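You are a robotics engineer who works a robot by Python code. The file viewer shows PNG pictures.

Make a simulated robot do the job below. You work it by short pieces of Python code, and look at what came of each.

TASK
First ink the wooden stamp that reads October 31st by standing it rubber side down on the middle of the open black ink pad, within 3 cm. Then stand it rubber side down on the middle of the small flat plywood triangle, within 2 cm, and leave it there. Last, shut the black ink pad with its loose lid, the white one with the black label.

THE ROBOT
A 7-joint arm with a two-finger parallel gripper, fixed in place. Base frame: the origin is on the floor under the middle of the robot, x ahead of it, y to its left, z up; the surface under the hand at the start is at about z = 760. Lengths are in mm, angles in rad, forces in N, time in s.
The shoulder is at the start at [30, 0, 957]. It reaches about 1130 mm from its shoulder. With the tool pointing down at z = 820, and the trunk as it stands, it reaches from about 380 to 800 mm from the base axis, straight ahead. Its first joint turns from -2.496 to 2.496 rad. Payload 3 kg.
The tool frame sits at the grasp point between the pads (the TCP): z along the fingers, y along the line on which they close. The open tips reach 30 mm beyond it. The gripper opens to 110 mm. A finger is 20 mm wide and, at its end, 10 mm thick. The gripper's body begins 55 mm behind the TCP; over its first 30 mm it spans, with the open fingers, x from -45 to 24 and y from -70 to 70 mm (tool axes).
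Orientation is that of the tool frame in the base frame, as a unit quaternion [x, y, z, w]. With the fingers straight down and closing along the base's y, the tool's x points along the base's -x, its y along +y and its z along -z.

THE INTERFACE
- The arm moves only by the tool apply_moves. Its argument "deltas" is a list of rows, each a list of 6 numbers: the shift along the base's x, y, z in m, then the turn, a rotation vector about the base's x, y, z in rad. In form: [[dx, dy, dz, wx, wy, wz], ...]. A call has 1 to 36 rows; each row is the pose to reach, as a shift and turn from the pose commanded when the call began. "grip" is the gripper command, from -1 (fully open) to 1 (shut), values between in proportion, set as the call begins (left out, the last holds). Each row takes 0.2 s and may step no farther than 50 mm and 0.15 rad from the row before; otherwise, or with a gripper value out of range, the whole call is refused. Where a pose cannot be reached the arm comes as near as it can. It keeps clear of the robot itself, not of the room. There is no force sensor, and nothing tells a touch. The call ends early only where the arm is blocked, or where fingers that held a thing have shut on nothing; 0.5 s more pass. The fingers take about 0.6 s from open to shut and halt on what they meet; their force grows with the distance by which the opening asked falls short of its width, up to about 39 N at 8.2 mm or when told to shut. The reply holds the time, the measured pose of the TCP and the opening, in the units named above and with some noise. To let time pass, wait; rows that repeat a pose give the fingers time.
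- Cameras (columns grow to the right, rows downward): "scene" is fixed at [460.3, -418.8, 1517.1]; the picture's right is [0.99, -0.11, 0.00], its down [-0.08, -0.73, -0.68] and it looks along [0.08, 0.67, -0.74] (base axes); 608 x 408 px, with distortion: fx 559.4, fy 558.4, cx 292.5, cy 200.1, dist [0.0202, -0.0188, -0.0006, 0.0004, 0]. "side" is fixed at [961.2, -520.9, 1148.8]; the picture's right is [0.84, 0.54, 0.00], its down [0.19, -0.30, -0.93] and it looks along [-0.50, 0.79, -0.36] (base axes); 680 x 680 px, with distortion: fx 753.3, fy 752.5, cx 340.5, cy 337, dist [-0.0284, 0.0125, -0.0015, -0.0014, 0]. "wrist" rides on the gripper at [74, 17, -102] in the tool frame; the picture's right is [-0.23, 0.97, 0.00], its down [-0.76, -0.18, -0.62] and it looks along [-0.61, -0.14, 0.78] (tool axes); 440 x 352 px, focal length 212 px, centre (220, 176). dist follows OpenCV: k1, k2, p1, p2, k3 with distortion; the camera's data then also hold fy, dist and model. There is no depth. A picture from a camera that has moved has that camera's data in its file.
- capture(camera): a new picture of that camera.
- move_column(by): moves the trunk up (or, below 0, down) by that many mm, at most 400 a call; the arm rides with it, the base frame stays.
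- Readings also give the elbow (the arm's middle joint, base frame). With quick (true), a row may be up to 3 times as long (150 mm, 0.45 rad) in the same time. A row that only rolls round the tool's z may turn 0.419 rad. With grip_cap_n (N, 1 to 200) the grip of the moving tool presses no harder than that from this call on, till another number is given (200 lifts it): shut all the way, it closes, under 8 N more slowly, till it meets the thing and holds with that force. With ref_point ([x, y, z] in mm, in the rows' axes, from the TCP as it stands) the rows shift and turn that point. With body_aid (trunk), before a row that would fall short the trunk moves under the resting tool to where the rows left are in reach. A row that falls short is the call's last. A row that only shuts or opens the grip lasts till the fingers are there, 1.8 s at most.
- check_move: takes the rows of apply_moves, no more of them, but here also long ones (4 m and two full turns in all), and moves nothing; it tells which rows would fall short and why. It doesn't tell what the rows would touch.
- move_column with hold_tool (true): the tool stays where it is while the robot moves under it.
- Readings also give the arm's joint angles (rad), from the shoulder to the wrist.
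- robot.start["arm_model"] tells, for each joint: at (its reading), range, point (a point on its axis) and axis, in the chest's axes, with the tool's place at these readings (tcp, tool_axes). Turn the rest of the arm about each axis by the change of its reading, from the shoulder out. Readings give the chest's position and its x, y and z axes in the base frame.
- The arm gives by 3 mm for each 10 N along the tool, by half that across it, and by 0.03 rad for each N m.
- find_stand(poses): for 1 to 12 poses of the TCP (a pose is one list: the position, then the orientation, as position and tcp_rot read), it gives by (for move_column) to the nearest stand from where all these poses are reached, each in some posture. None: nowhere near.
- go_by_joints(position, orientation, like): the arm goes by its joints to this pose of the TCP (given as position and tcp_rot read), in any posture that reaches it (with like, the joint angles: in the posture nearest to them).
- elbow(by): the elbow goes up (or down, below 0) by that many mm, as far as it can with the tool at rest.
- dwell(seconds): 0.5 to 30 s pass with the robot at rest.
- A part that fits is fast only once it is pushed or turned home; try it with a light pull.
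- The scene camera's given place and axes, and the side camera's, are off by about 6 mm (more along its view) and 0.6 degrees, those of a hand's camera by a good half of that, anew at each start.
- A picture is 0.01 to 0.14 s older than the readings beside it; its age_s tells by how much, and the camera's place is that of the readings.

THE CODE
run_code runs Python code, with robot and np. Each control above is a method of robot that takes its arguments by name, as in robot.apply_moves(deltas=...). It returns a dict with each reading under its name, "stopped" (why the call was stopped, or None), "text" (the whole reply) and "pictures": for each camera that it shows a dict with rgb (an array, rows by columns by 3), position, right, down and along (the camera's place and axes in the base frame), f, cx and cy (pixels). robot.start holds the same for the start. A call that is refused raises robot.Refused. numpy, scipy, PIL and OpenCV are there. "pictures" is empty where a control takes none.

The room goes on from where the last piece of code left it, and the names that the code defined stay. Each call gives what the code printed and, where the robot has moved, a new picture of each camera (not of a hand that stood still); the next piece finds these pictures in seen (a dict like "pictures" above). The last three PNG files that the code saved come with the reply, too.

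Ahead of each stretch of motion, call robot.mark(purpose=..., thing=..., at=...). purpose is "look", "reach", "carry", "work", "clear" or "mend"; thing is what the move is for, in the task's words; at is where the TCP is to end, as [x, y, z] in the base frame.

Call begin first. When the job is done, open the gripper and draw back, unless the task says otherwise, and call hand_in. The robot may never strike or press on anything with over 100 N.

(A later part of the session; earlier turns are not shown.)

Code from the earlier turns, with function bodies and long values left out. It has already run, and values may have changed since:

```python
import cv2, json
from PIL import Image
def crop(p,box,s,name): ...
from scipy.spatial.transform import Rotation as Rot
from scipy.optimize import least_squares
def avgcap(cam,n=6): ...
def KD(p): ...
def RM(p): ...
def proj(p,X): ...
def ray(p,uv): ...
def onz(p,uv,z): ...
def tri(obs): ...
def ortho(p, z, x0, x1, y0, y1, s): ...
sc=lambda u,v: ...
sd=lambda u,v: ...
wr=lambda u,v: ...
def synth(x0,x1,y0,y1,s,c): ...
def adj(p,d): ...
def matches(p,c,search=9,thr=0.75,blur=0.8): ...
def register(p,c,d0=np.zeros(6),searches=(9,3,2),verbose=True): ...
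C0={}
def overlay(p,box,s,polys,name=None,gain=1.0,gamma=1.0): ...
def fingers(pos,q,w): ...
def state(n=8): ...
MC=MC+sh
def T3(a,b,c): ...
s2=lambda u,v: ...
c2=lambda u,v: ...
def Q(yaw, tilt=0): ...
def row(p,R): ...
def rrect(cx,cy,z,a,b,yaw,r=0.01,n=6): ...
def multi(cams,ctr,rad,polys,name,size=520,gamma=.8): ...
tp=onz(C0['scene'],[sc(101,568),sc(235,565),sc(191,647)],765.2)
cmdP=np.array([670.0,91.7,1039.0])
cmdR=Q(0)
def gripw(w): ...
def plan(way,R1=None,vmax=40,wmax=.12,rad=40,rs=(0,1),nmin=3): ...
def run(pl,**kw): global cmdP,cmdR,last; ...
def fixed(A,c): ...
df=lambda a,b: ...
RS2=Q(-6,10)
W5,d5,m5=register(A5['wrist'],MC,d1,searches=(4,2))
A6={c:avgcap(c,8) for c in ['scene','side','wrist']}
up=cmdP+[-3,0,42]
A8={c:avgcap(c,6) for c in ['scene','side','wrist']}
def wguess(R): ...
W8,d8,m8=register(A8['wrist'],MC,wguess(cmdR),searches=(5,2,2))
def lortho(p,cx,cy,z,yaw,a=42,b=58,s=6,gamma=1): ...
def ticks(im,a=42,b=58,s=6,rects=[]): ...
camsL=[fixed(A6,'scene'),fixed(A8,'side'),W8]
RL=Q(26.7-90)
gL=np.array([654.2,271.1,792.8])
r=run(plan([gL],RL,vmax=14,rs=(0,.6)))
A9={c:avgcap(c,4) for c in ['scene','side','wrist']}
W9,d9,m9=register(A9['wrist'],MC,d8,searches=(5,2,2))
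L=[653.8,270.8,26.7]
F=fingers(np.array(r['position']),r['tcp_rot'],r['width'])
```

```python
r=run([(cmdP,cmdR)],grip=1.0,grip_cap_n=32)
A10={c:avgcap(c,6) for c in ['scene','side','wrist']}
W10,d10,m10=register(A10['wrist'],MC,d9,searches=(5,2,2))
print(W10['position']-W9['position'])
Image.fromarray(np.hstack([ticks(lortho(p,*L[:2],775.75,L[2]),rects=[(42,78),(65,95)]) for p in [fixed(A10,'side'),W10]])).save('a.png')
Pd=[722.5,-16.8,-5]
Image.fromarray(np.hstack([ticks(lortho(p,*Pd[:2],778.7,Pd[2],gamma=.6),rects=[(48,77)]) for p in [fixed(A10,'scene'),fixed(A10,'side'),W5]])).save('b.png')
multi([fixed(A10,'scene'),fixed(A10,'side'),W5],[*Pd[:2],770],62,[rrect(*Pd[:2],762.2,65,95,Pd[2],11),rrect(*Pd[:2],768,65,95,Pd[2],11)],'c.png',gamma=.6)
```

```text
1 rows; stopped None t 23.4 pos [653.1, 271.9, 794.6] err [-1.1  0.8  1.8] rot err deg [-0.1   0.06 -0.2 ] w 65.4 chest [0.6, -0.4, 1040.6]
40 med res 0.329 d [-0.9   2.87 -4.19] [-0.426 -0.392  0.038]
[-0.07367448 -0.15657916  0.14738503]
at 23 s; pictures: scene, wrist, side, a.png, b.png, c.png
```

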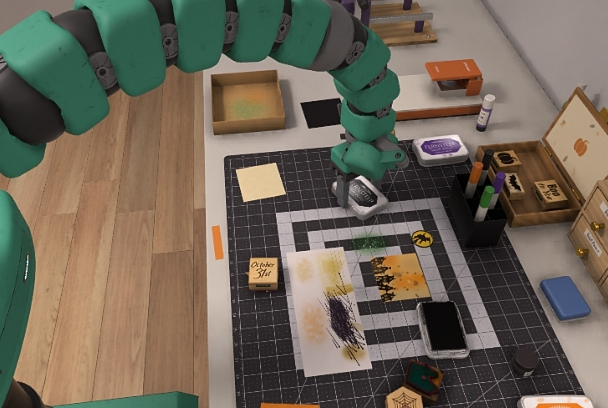

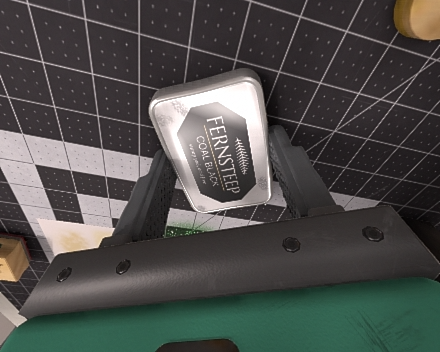

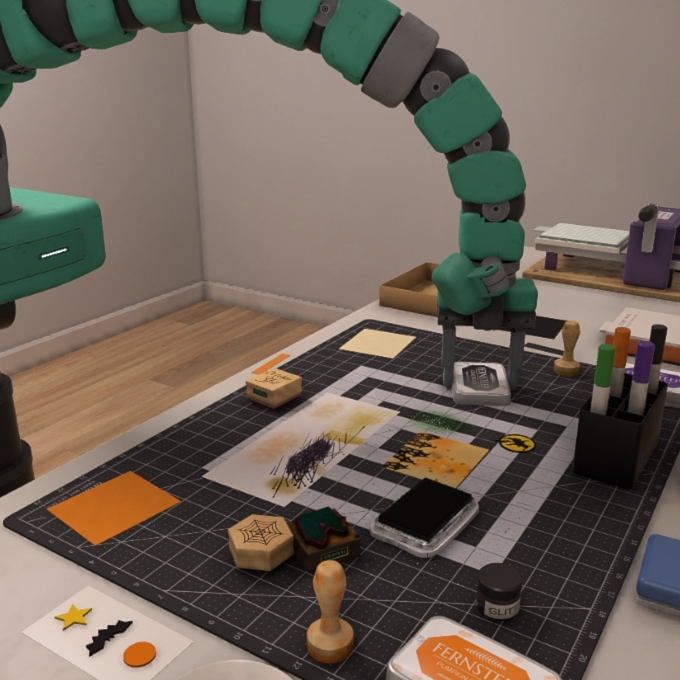

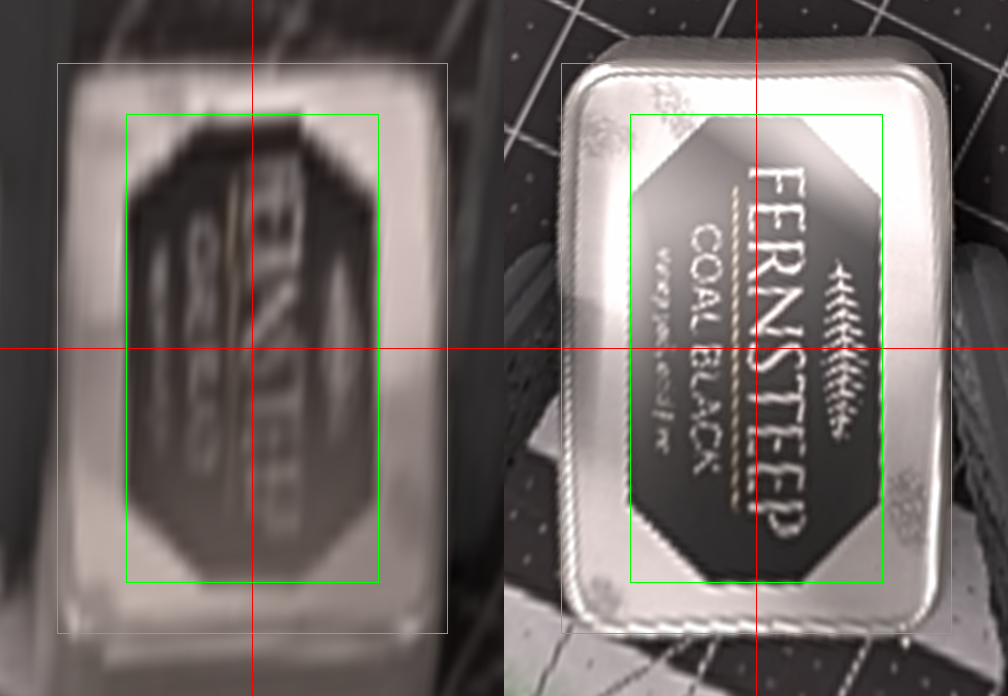

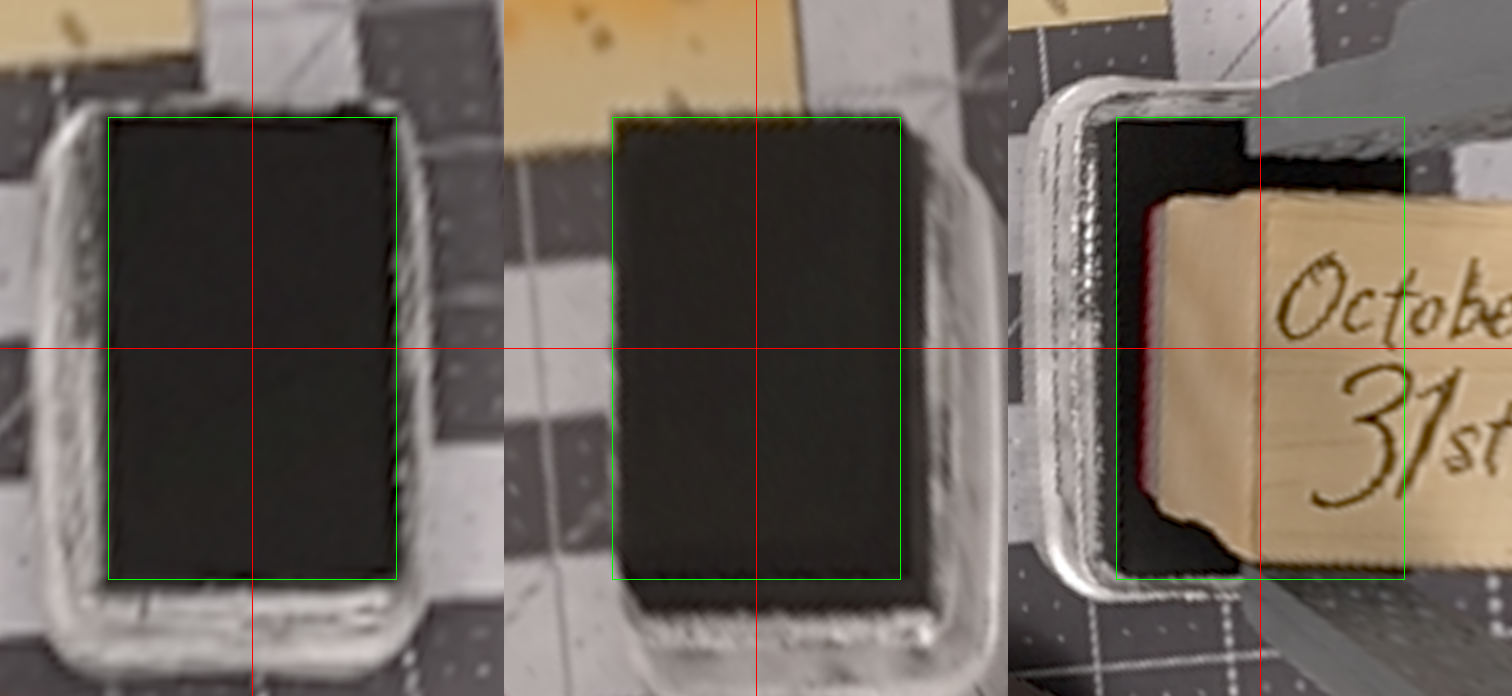

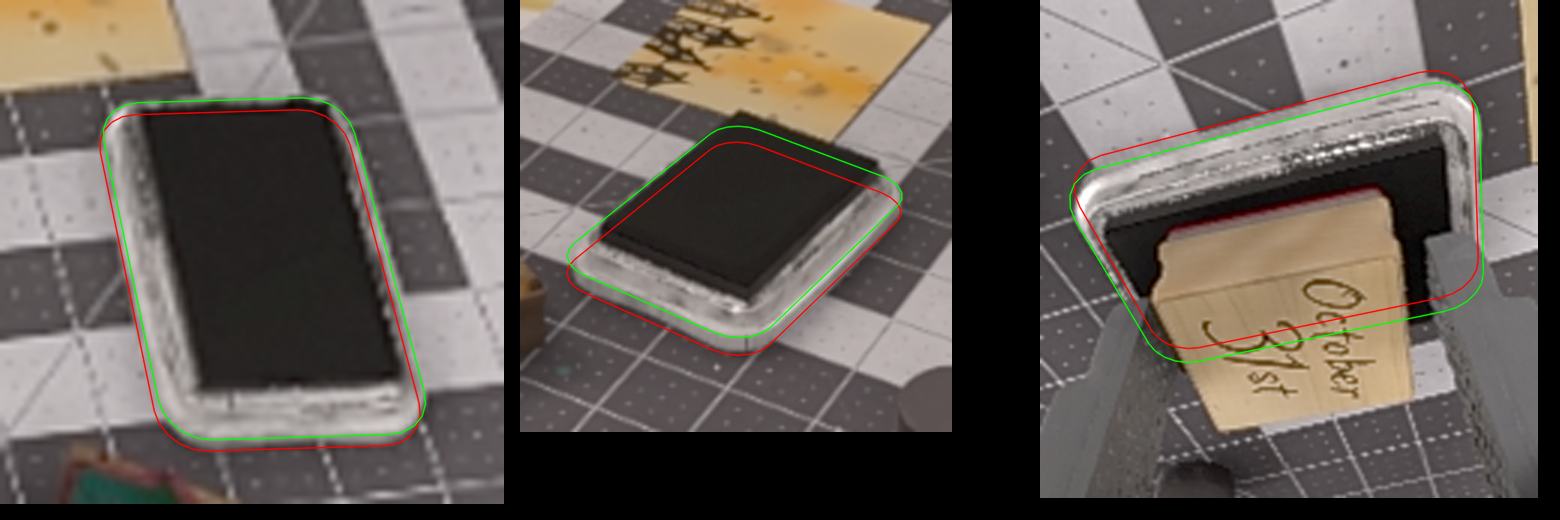

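```python
Pd=[722.6,-16.6,-4.8]
RP=Q(Pd[2]-90); hov=np.array([723.0,-15.5,792.8+22])
robot.mark(purpose='carry',thing='the loose lid, onto the black ink pad',at=[723.0,-15.5,800.0])
r=run(plan([cmdP+[0,0,55],hov+[0,0,35],hov],RP,vmax=42,rad=36,rs=(.1,.85)))
A11={c:avgcap(c,6) for c in ['scene','side','wrist']}
W11,d11,m11=register(A11['wrist'],MC,wguess(cmdR),searches=(5,2,2))
# lid pose from the label, by aligning to its picture when it lay on the mat
def gray(p): return cv2.cvtColor(p['rgb'].astype(np.float32),cv2.COLOR_RGB2GRAY)
gx,gy=np.meshgrid(np.arange(-25,25.1,.5),np.arange(-42,42.1,.5)); LP=np.c_[gx.ravel(),gy.ravel(),np.zeros(gx.size)]
def samp(p,g,x,blur):
    P=(Rot.from_euler('xy',x[4:6],degrees=True)*Rot.from_euler('z',x[3],degrees=True)).apply(LP)+x[:3]; uv=proj(p,P)
    from scipy.ndimage import map_coordinates
    a=map_coordinates(g,[uv[:,1],uv[:,0]],order=1).reshape(gx.shape).astype(np.float64)
    a=cv2.GaussianBlur(a,(0,0),blur); a=a-cv2.GaussianBlur(a,(0,0),7); return a/np.sqrt(cv2.GaussianBlur(a*a,(0,0),10)+4)
Lx=np.array([653.8,270.8,775.75,26.7,0,0])
def lidpose(cams,x0):
    ref={b:samp(W9,gray(W9),Lx,b) for b in (1.5,3)}; gs=[gray(p) for p,w,b in cams]
    x0=np.array(x0,float)
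    f=lambda x:np.concatenate([w*(samp(p,g,x0+x-100,b)-ref[b]).ravel() for (p,w,b),g in zip(cams,gs)])
    r=least_squares(f,np.full(6,100.),diff_step=3e-4,loss='soft_l1',f_scale=.3,max_nfev=25); return (x0+r.x-100).round(2),np.sqrt(np.mean(r.fun**2)).round(3)
print(lidpose([(W10,1,1.5)],Lx))
x,_=lidpose([(W11,1,3)],[722.6,-16.6,797.7,-4.8,0,0]);print(lidpose([(W11,1,1.5)],x))
multi([fixed(A11,'scene'),fixed(A11,'side'),W11],[*Pd[:2],778],70,[rrect(*Pd[:2],762.2,65,95,Pd[2],11),rrect(*Pd[:2],x[2]-13.5,65,95,Pd[2],11)],'c.png',gamma=.6)
```

```text
12 rows; stopped None t 26.3 pos [722.6, -16.8, 816.3] err [-0.4 -1.3  1.5] rot err deg [ 0.01  0.32 -0.14] w 65.4 chest [0.7, -0.4, 1040.6]
34 med res 0.204 d [-0.11  2.39 -5.29] [-0.731 -0.21   0.065]
(array([ 6.5373e+02,  2.7045e+02,  7.7577e+02,  2.6650e+01,  2.0000e-02,
       -1.2000e-01]), np.float64(0.128))
(array([ 7.2210e+02, -1.8220e+01,  7.9773e+02, -4.8100e+00,  1.6000e-01,
        1.8000e-01]), np.float64(0.285))
at 26 s; pictures: scene, wrist, side, c.png
```

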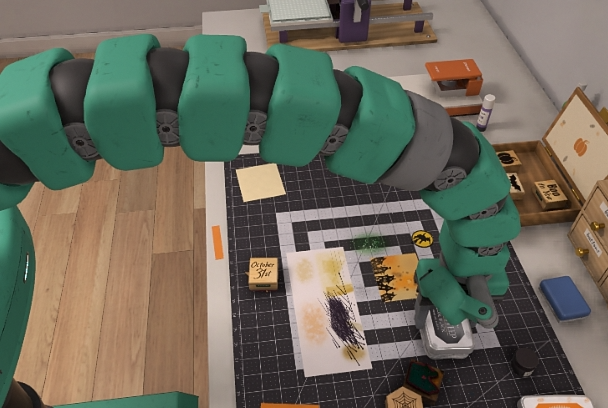

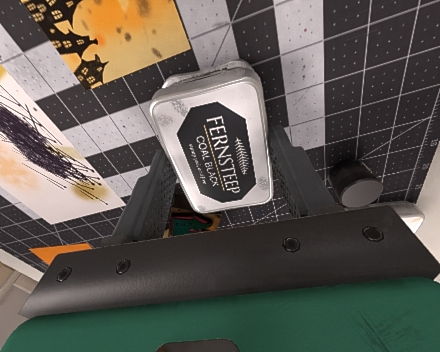

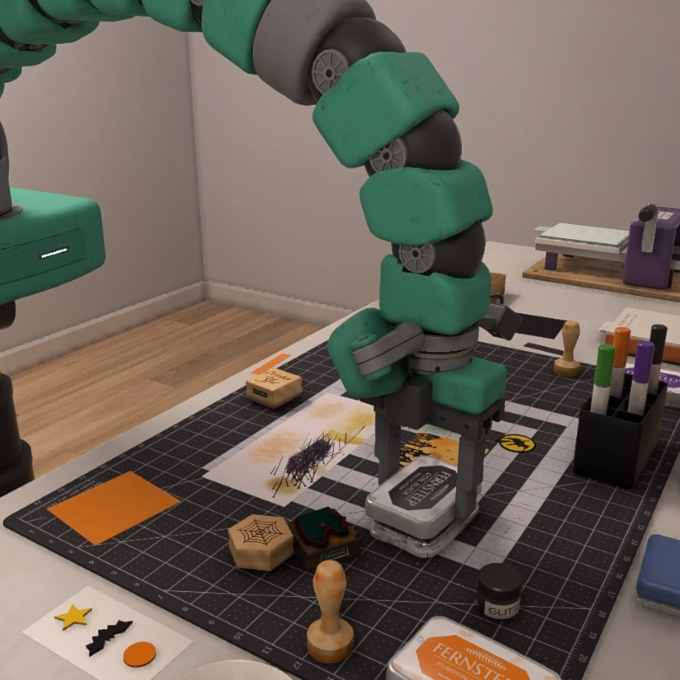

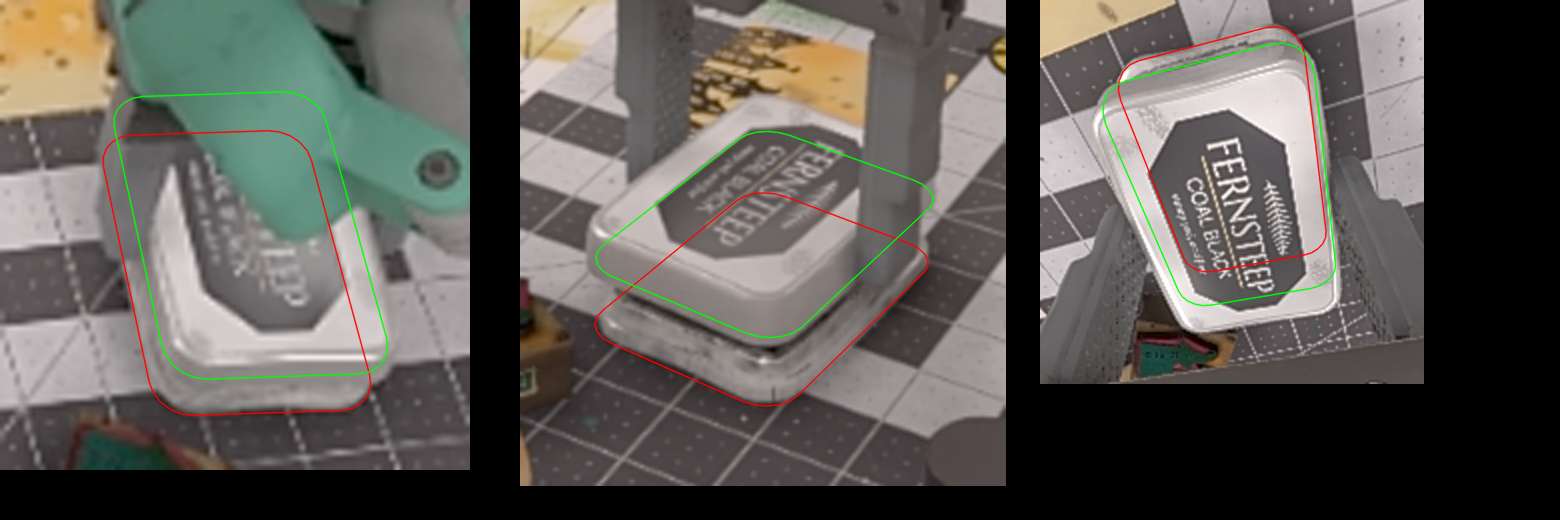

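```python
best=[]
for z in np.arange(777,788,.5):
    o=[cv2.GaussianBlur(cv2.cvtColor(lortho(p,832,374,z,0,42,26,3),cv2.COLOR_RGB2GRAY).astype(np.float32),(0,0),3) for p in [fixed(A6,'scene'),C0['wrist']]]
    o=[a-cv2.GaussianBlur(a,(0,0),10) for a in o]
    best.append((round(float(np.corrcoef(o[0].ravel(),o[1].ravel())[0,1]),3),float(z)))
print(sorted(best)[-3:])
t=cmdP+[0.5,1.7,0]
r=run([(t+[0,0,-3],cmdR),(t+[0,0,-7],cmdR),(t+[0,0,-9],cmdR)])
def look(x0,n=4):
    A={c:avgcap(c,n) for c in ['scene','side','wrist']}
    W,d,m=register(A['wrist'],MC,d11,searches=(3,2))
    x,_=lidpose([(W,1,3)],x0);x,e=lidpose([(W,1,1.5)],x);print('lid',list(map(float,x)),e)
    multi([fixed(A,'scene'),fixed(A,'side'),W],[*Pd[:2],774],64,[rrect(*Pd[:2],762.2,65,95,Pd[2],11)],'c.png',gamma=.7)
    overlay(fixed(A,'side'),(360,450,490,570),8,[],'b.png',gamma=.7)
    return A,W,x
A12,W12,x=look([722.6,-16.6,788.7,-4.8,0,0])
```

```text
[(0.874, 781.5), (0.877, 782.5), (0.878, 782.0)]
3 rows; stopped None t 27.2 pos [723.6, -14.1, 806.7] err [ 0.1 -0.3  0.9] rot err deg [ 0.01  0.32 -0.14] w 65.4 chest [0.9, -0.4, 1040.5]
34 med res 0.154 d [-0.4   3.27 -5.06] [-0.498 -0.162  0.023]
lid [722.65, -15.5, 788.13, -4.82, 0.28, 0.25] 0.285
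at 27 s; pictures: scene, wrist, side, c.png, b.png
```

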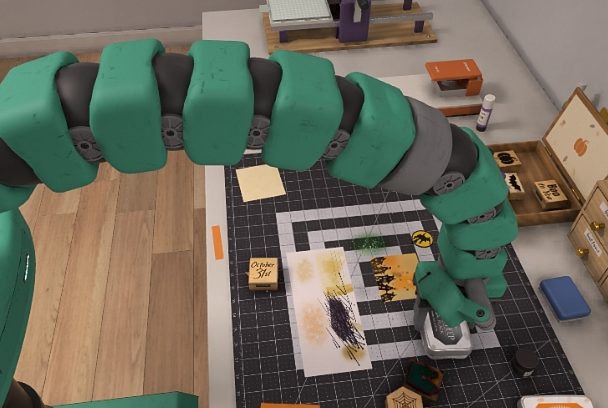

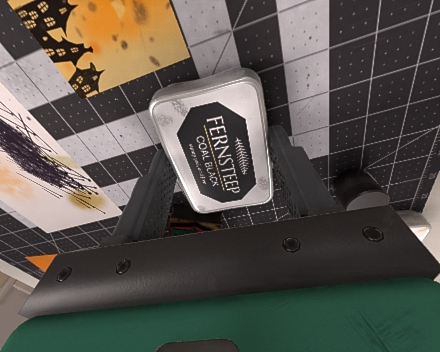

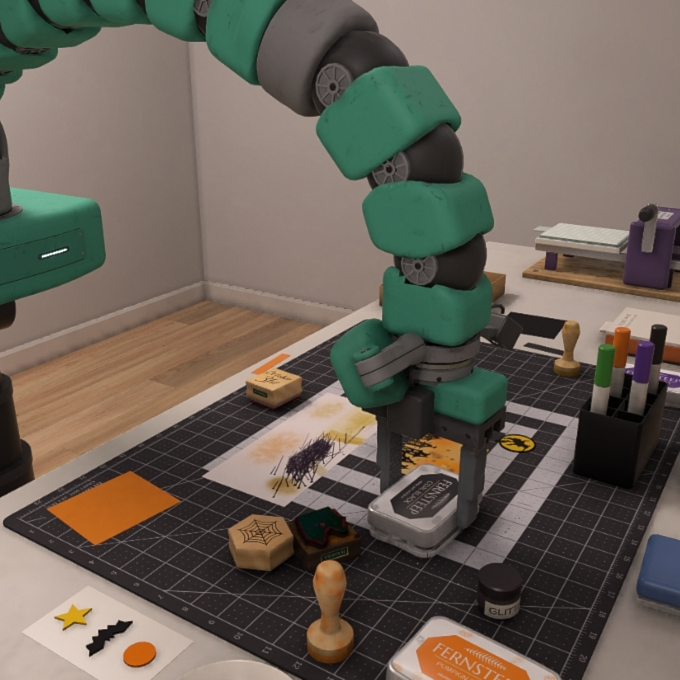

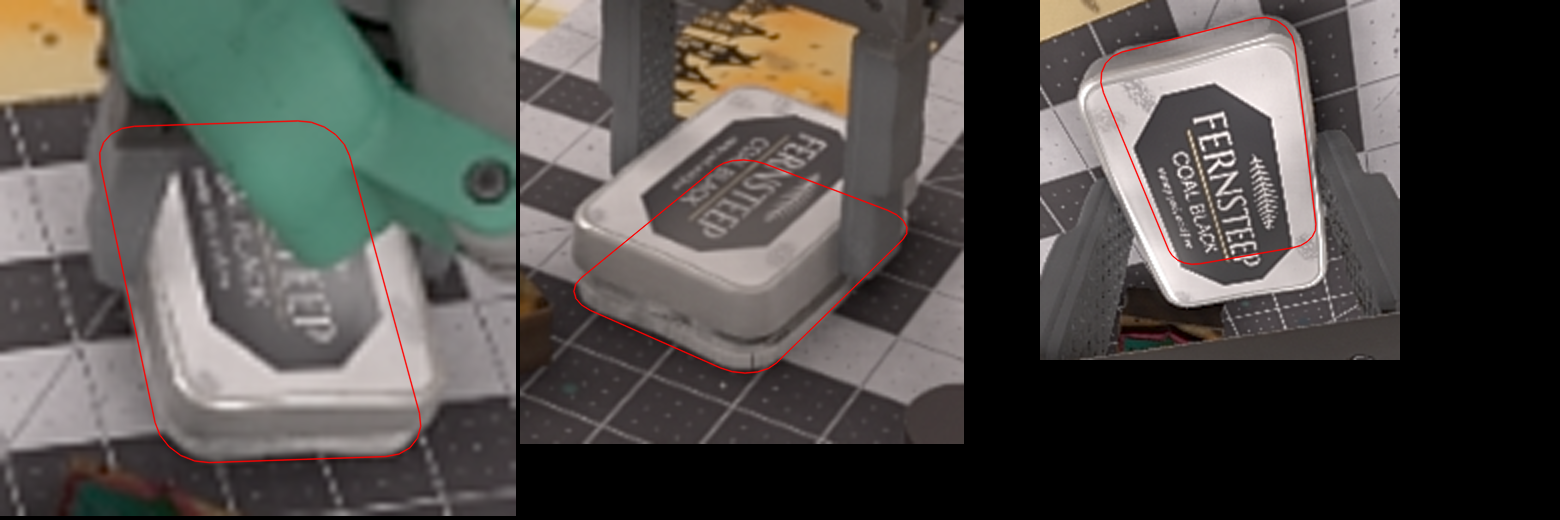

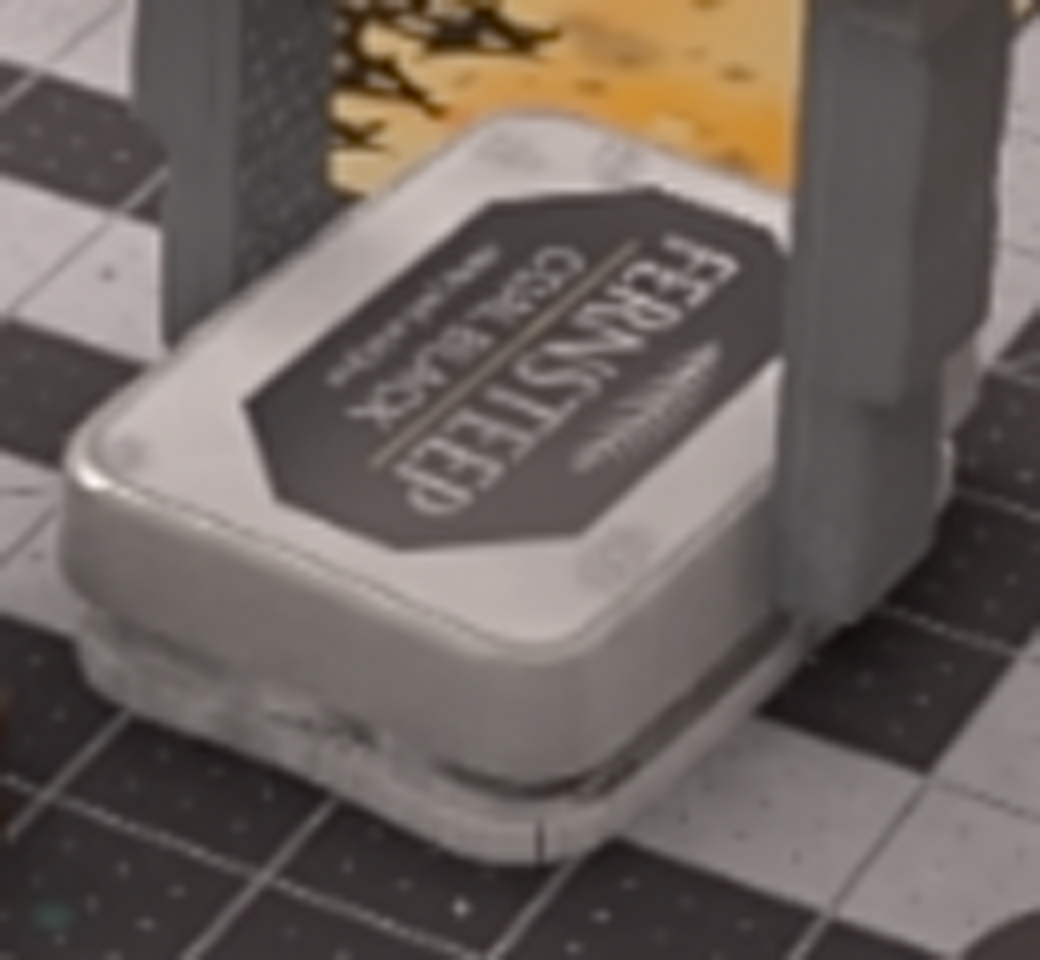

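```python
t=cmdP+[0,-0.8,0]
robot.mark(purpose='work',thing='press the lid home on the black ink pad',at=[float(t[0]),float(t[1]),800.5])
r=run([(t+[0,0,-dz],cmdR) for dz in (2,4.5,7,9.5,12)])
A13,W13,x=look([722.6,-16.4,782.5,-4.8,0,0])
```

```text
5 rows; stopped None t 28.3 pos [722.7, -14.3, 799.2] err [-0.8  0.3  5.4] rot err deg [-0.07  0.25 -0.14] w 65.4 chest [0.1, -0.4, 1040.7]
31 med res 0.26 d [ 0.4   3.33 -4.78] [-0.553 -0.26   0.114]
lid [722.21, -16.67, 781.45, -4.79, 0.11, 0.09] 0.285
at 28 s; pictures: scene, wrist, side, c.png, b.png
```

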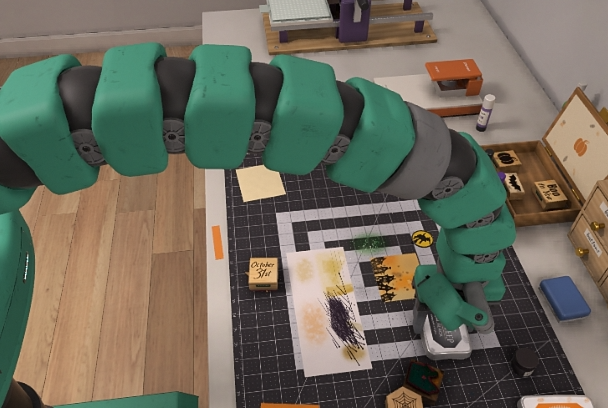

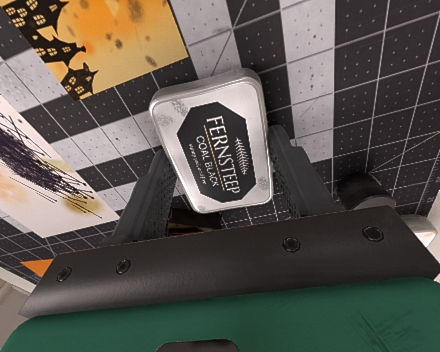

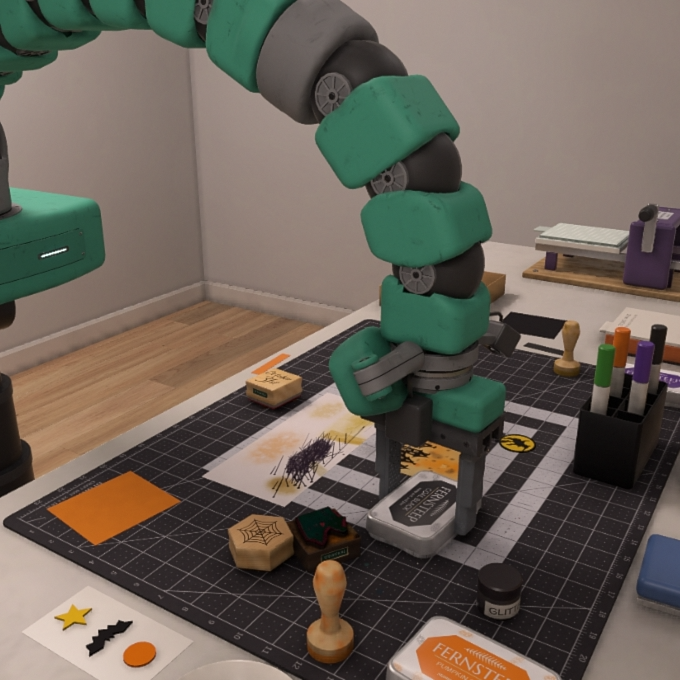

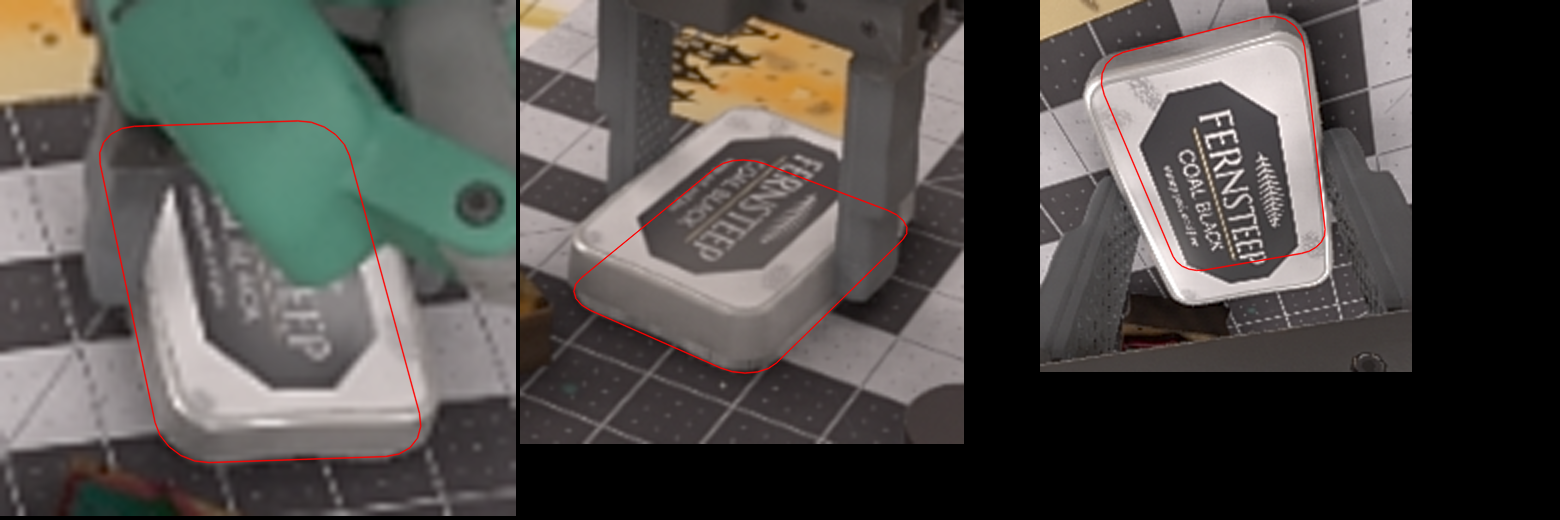

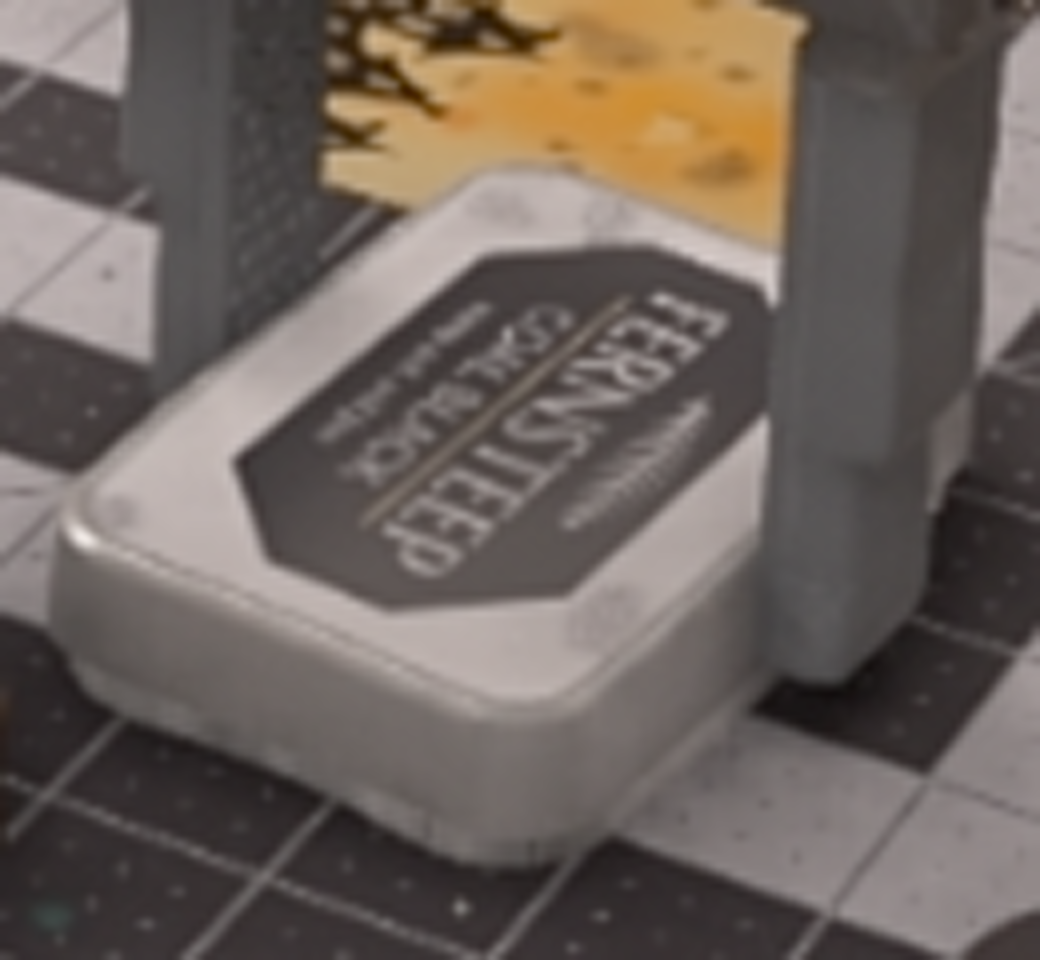

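```python
seat=cmdP+[0,0,5.3]
robot.mark(purpose='work',thing='press the lid home and check it with a light pull',at=[float(a) for a in seat+[0,0,5]])
r=run([(seat+[0,0,dz],cmdR) for dz in (-7.5,-9,-9,-4,0,2.5,4)])
A14,W14,x=look([722.4,-16.6,785.5,-4.8,0,0])
```

```text
7 rows; stopped None t 30.2 pos [724.1, -15.1, 805.9] err [ 0.6 -0.5  2.8] rot err deg [ 0.01  0.32 -0.14] w 65.4 chest [0.8, -0.4, 1040.5]
35 med res 0.18 d [ 0.45  1.43 -4.64] [-0.551 -0.183 -0.009]
lid [722.72, -16.64, 785.9, -4.8, 0.22, 0.22] 0.285
at 30 s; pictures: scene, wrist, side, c.png, b.png
```

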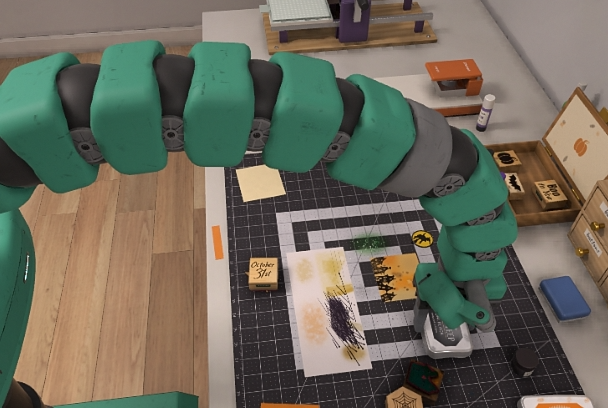

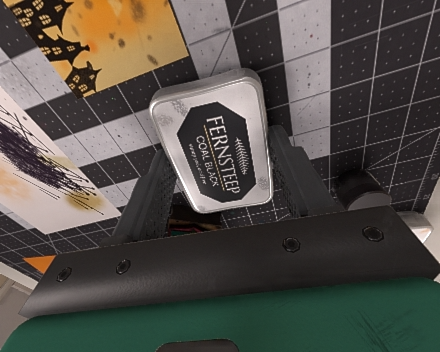

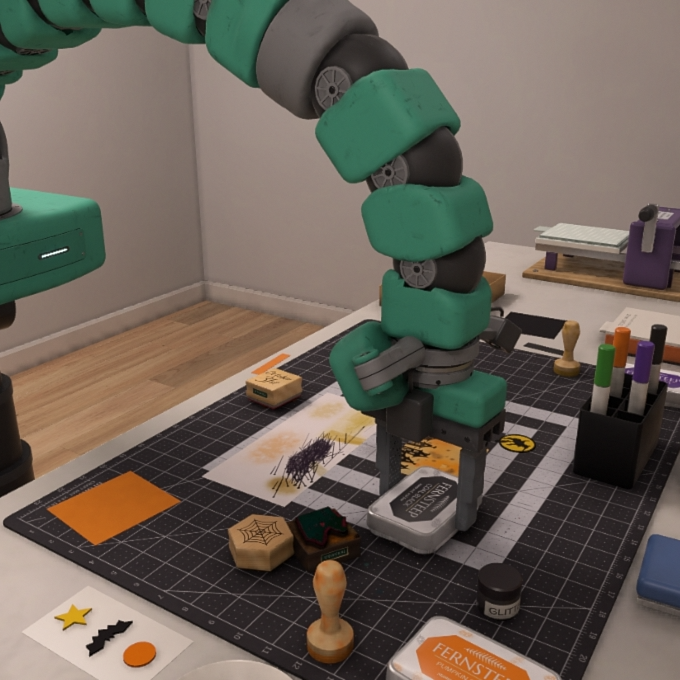

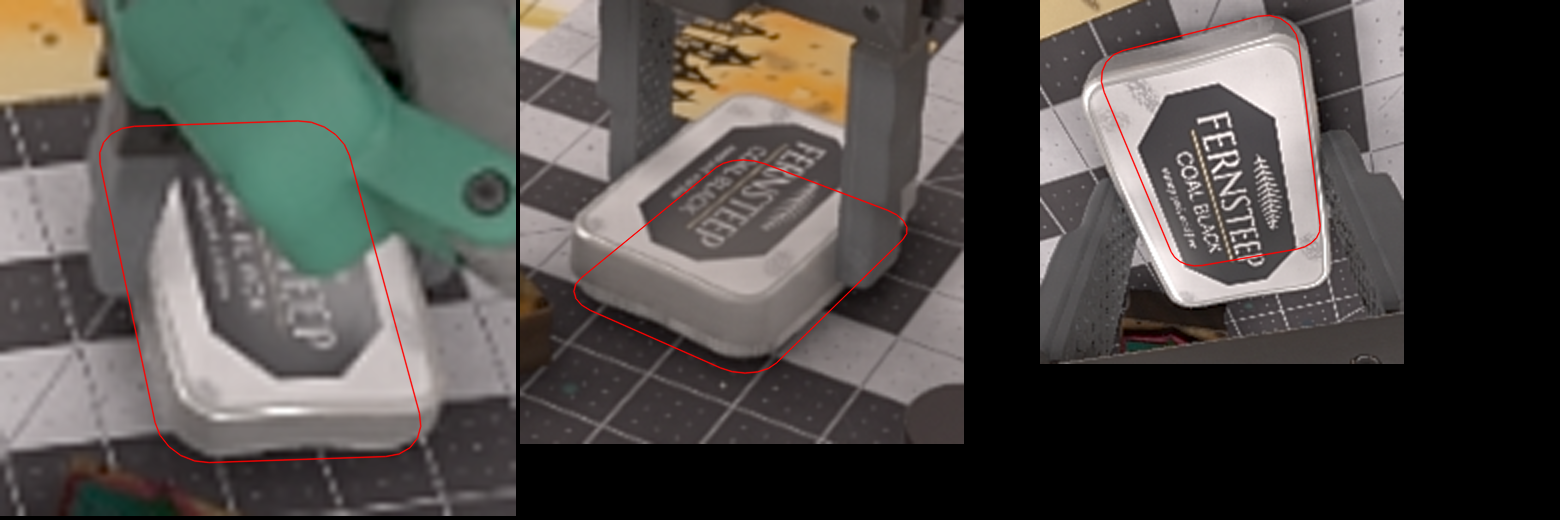

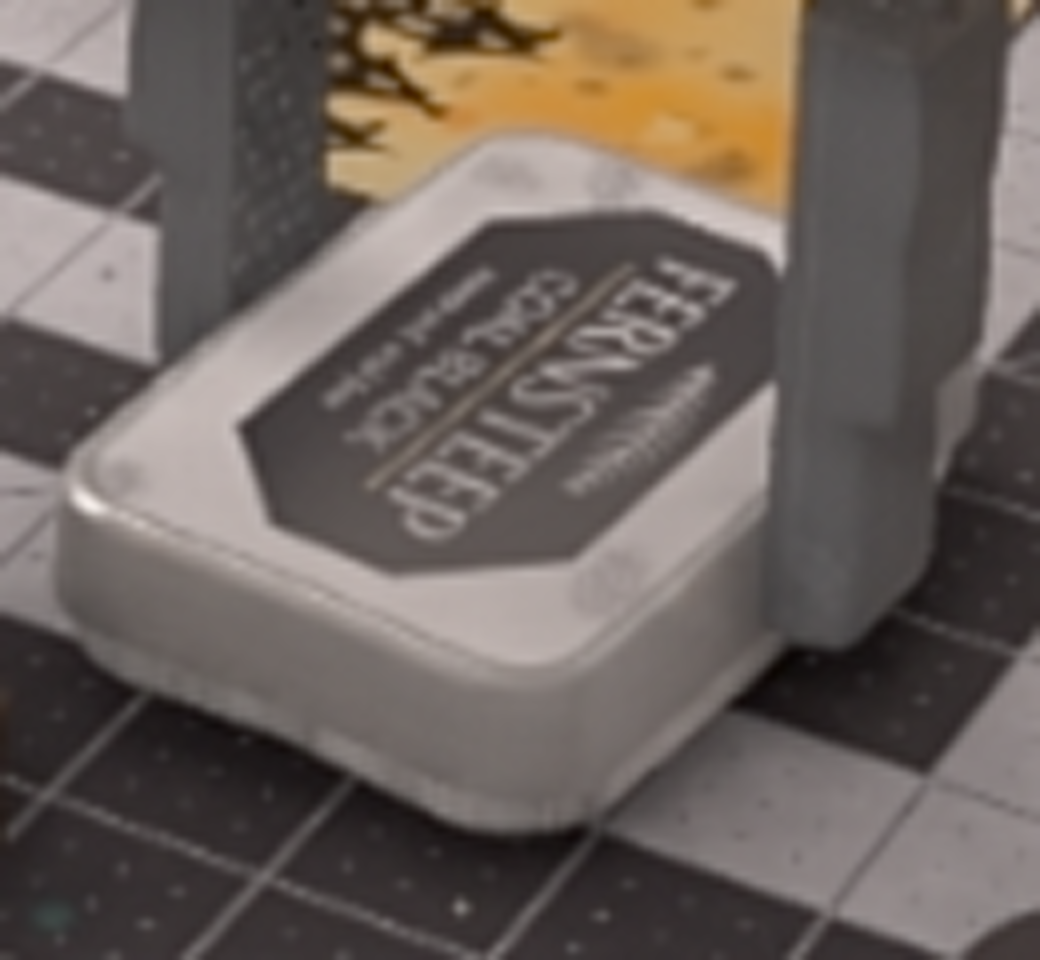

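```python
robot.mark(purpose='carry',thing='the shut black ink pad, back onto the mat',at=[float(a) for a in seat+[0,0,1]])
r=run([(seat+[0,0,dz],cmdR) for dz in (1.5,-1.5)])
end=seat+[-20,10,150]
robot.mark(purpose='clear',thing='the shut black ink pad',at=[float(a) for a in end])
pl=[(seat+[0,0,-1],cmdR),(seat,cmdR)]+plan([seat+[0,0,70],end],vmax=40)
r=run(pl,grip=gripw(95))
A15,W15,x=look([722.5,-16.6,781.6,-4.8,0,0])
c=np.array([464.0,109.7,765.2])
multi([fixed(A15,'scene'),fixed(A15,'side')],c+[0,0,10],50,[rrect(*c[:2],c[2]+24,45,48,-6),np.r_[tp,tp[:1]]],'a.png',size=650)
```

```text
2 rows; stopped None t 30.8 pos [722.6, -13.4, 799.6] err [-0.9  1.2  2. ] rot err deg [-0.07  0.25  0.02] w 65.4 chest [0.6, -0.4, 1040.6]
8 rows; stopped None t 33.3 pos [703.7, -4.1, 952.3] err [0.2 0.5 3.2] rot err deg [-0.07  0.25  0.02] w 95.6 chest [0.8, -0.4, 1040.5]
71 med res 0.239 d [-0.32  3.71 -4.54] [-0.716 -0.164  0.065]
lid [722.37, -15.24, 781.39, -4.69, 0.28, 0.63] 0.367
at 33 s; pictures: scene, wrist, side, c.png, b.png, a.png
```

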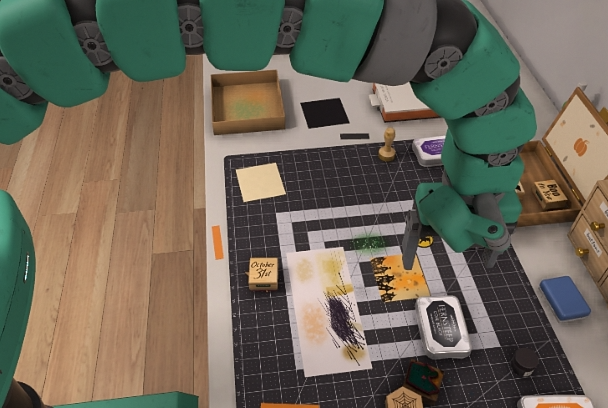

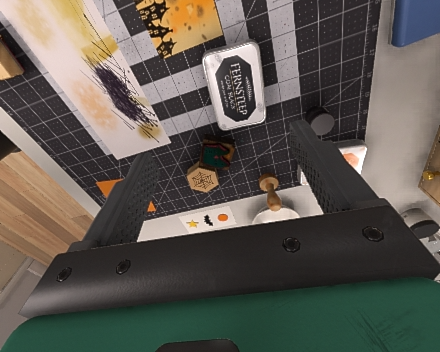

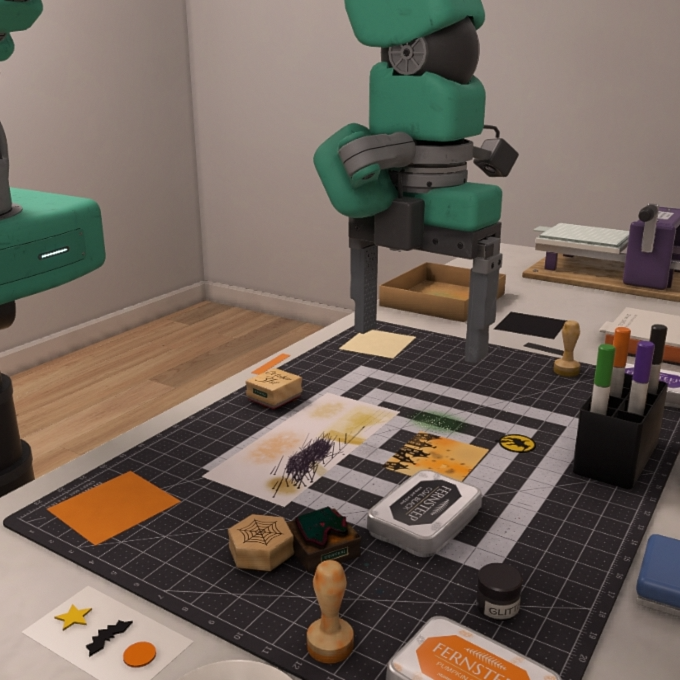

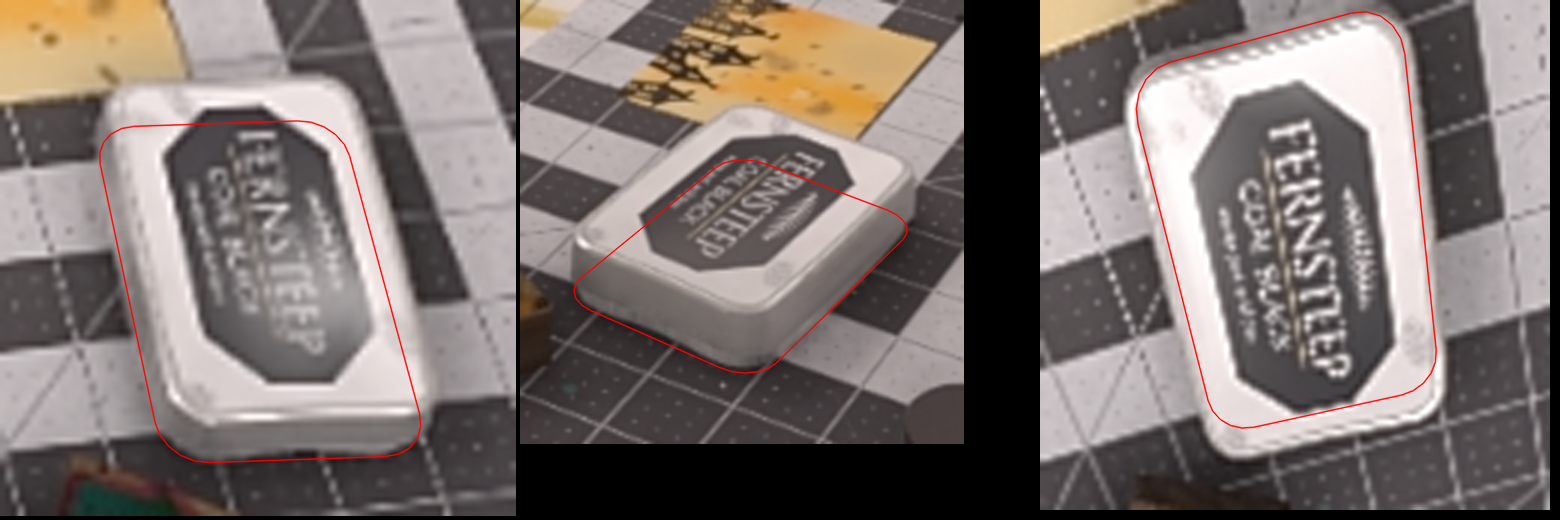

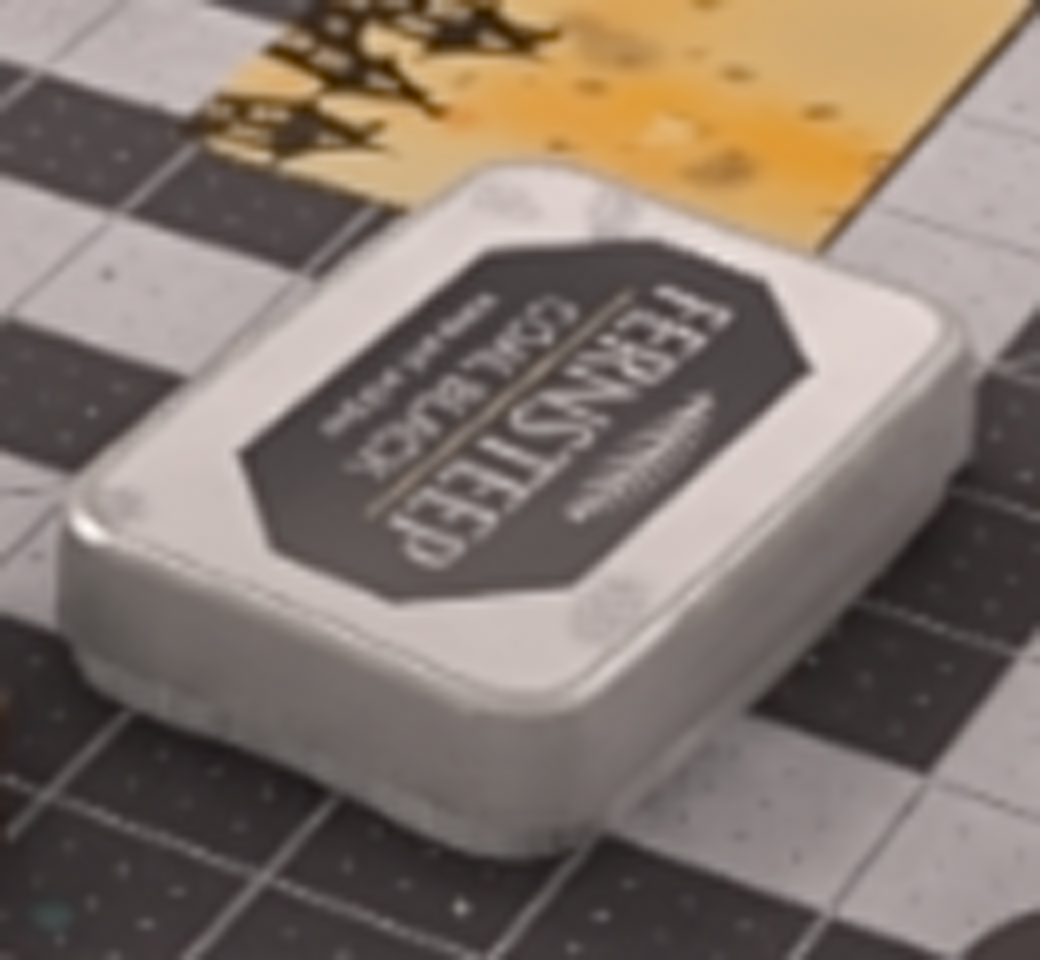

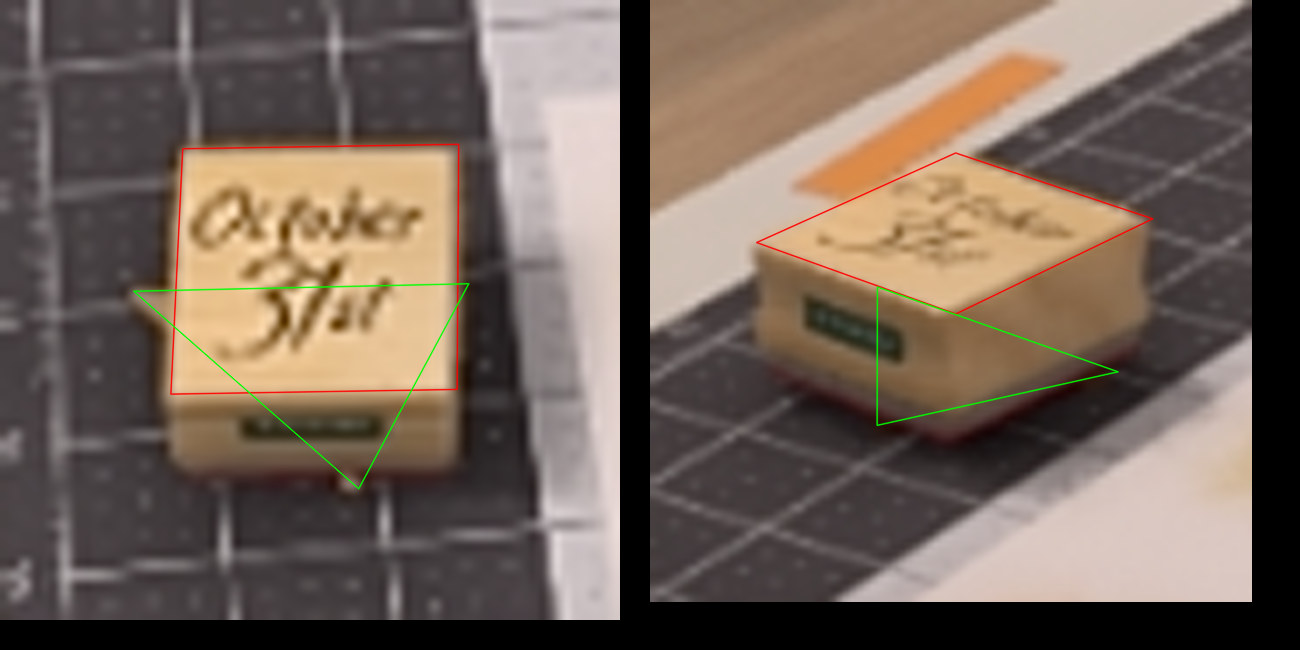

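Request:
hand_in()

```text
Handed in.
```

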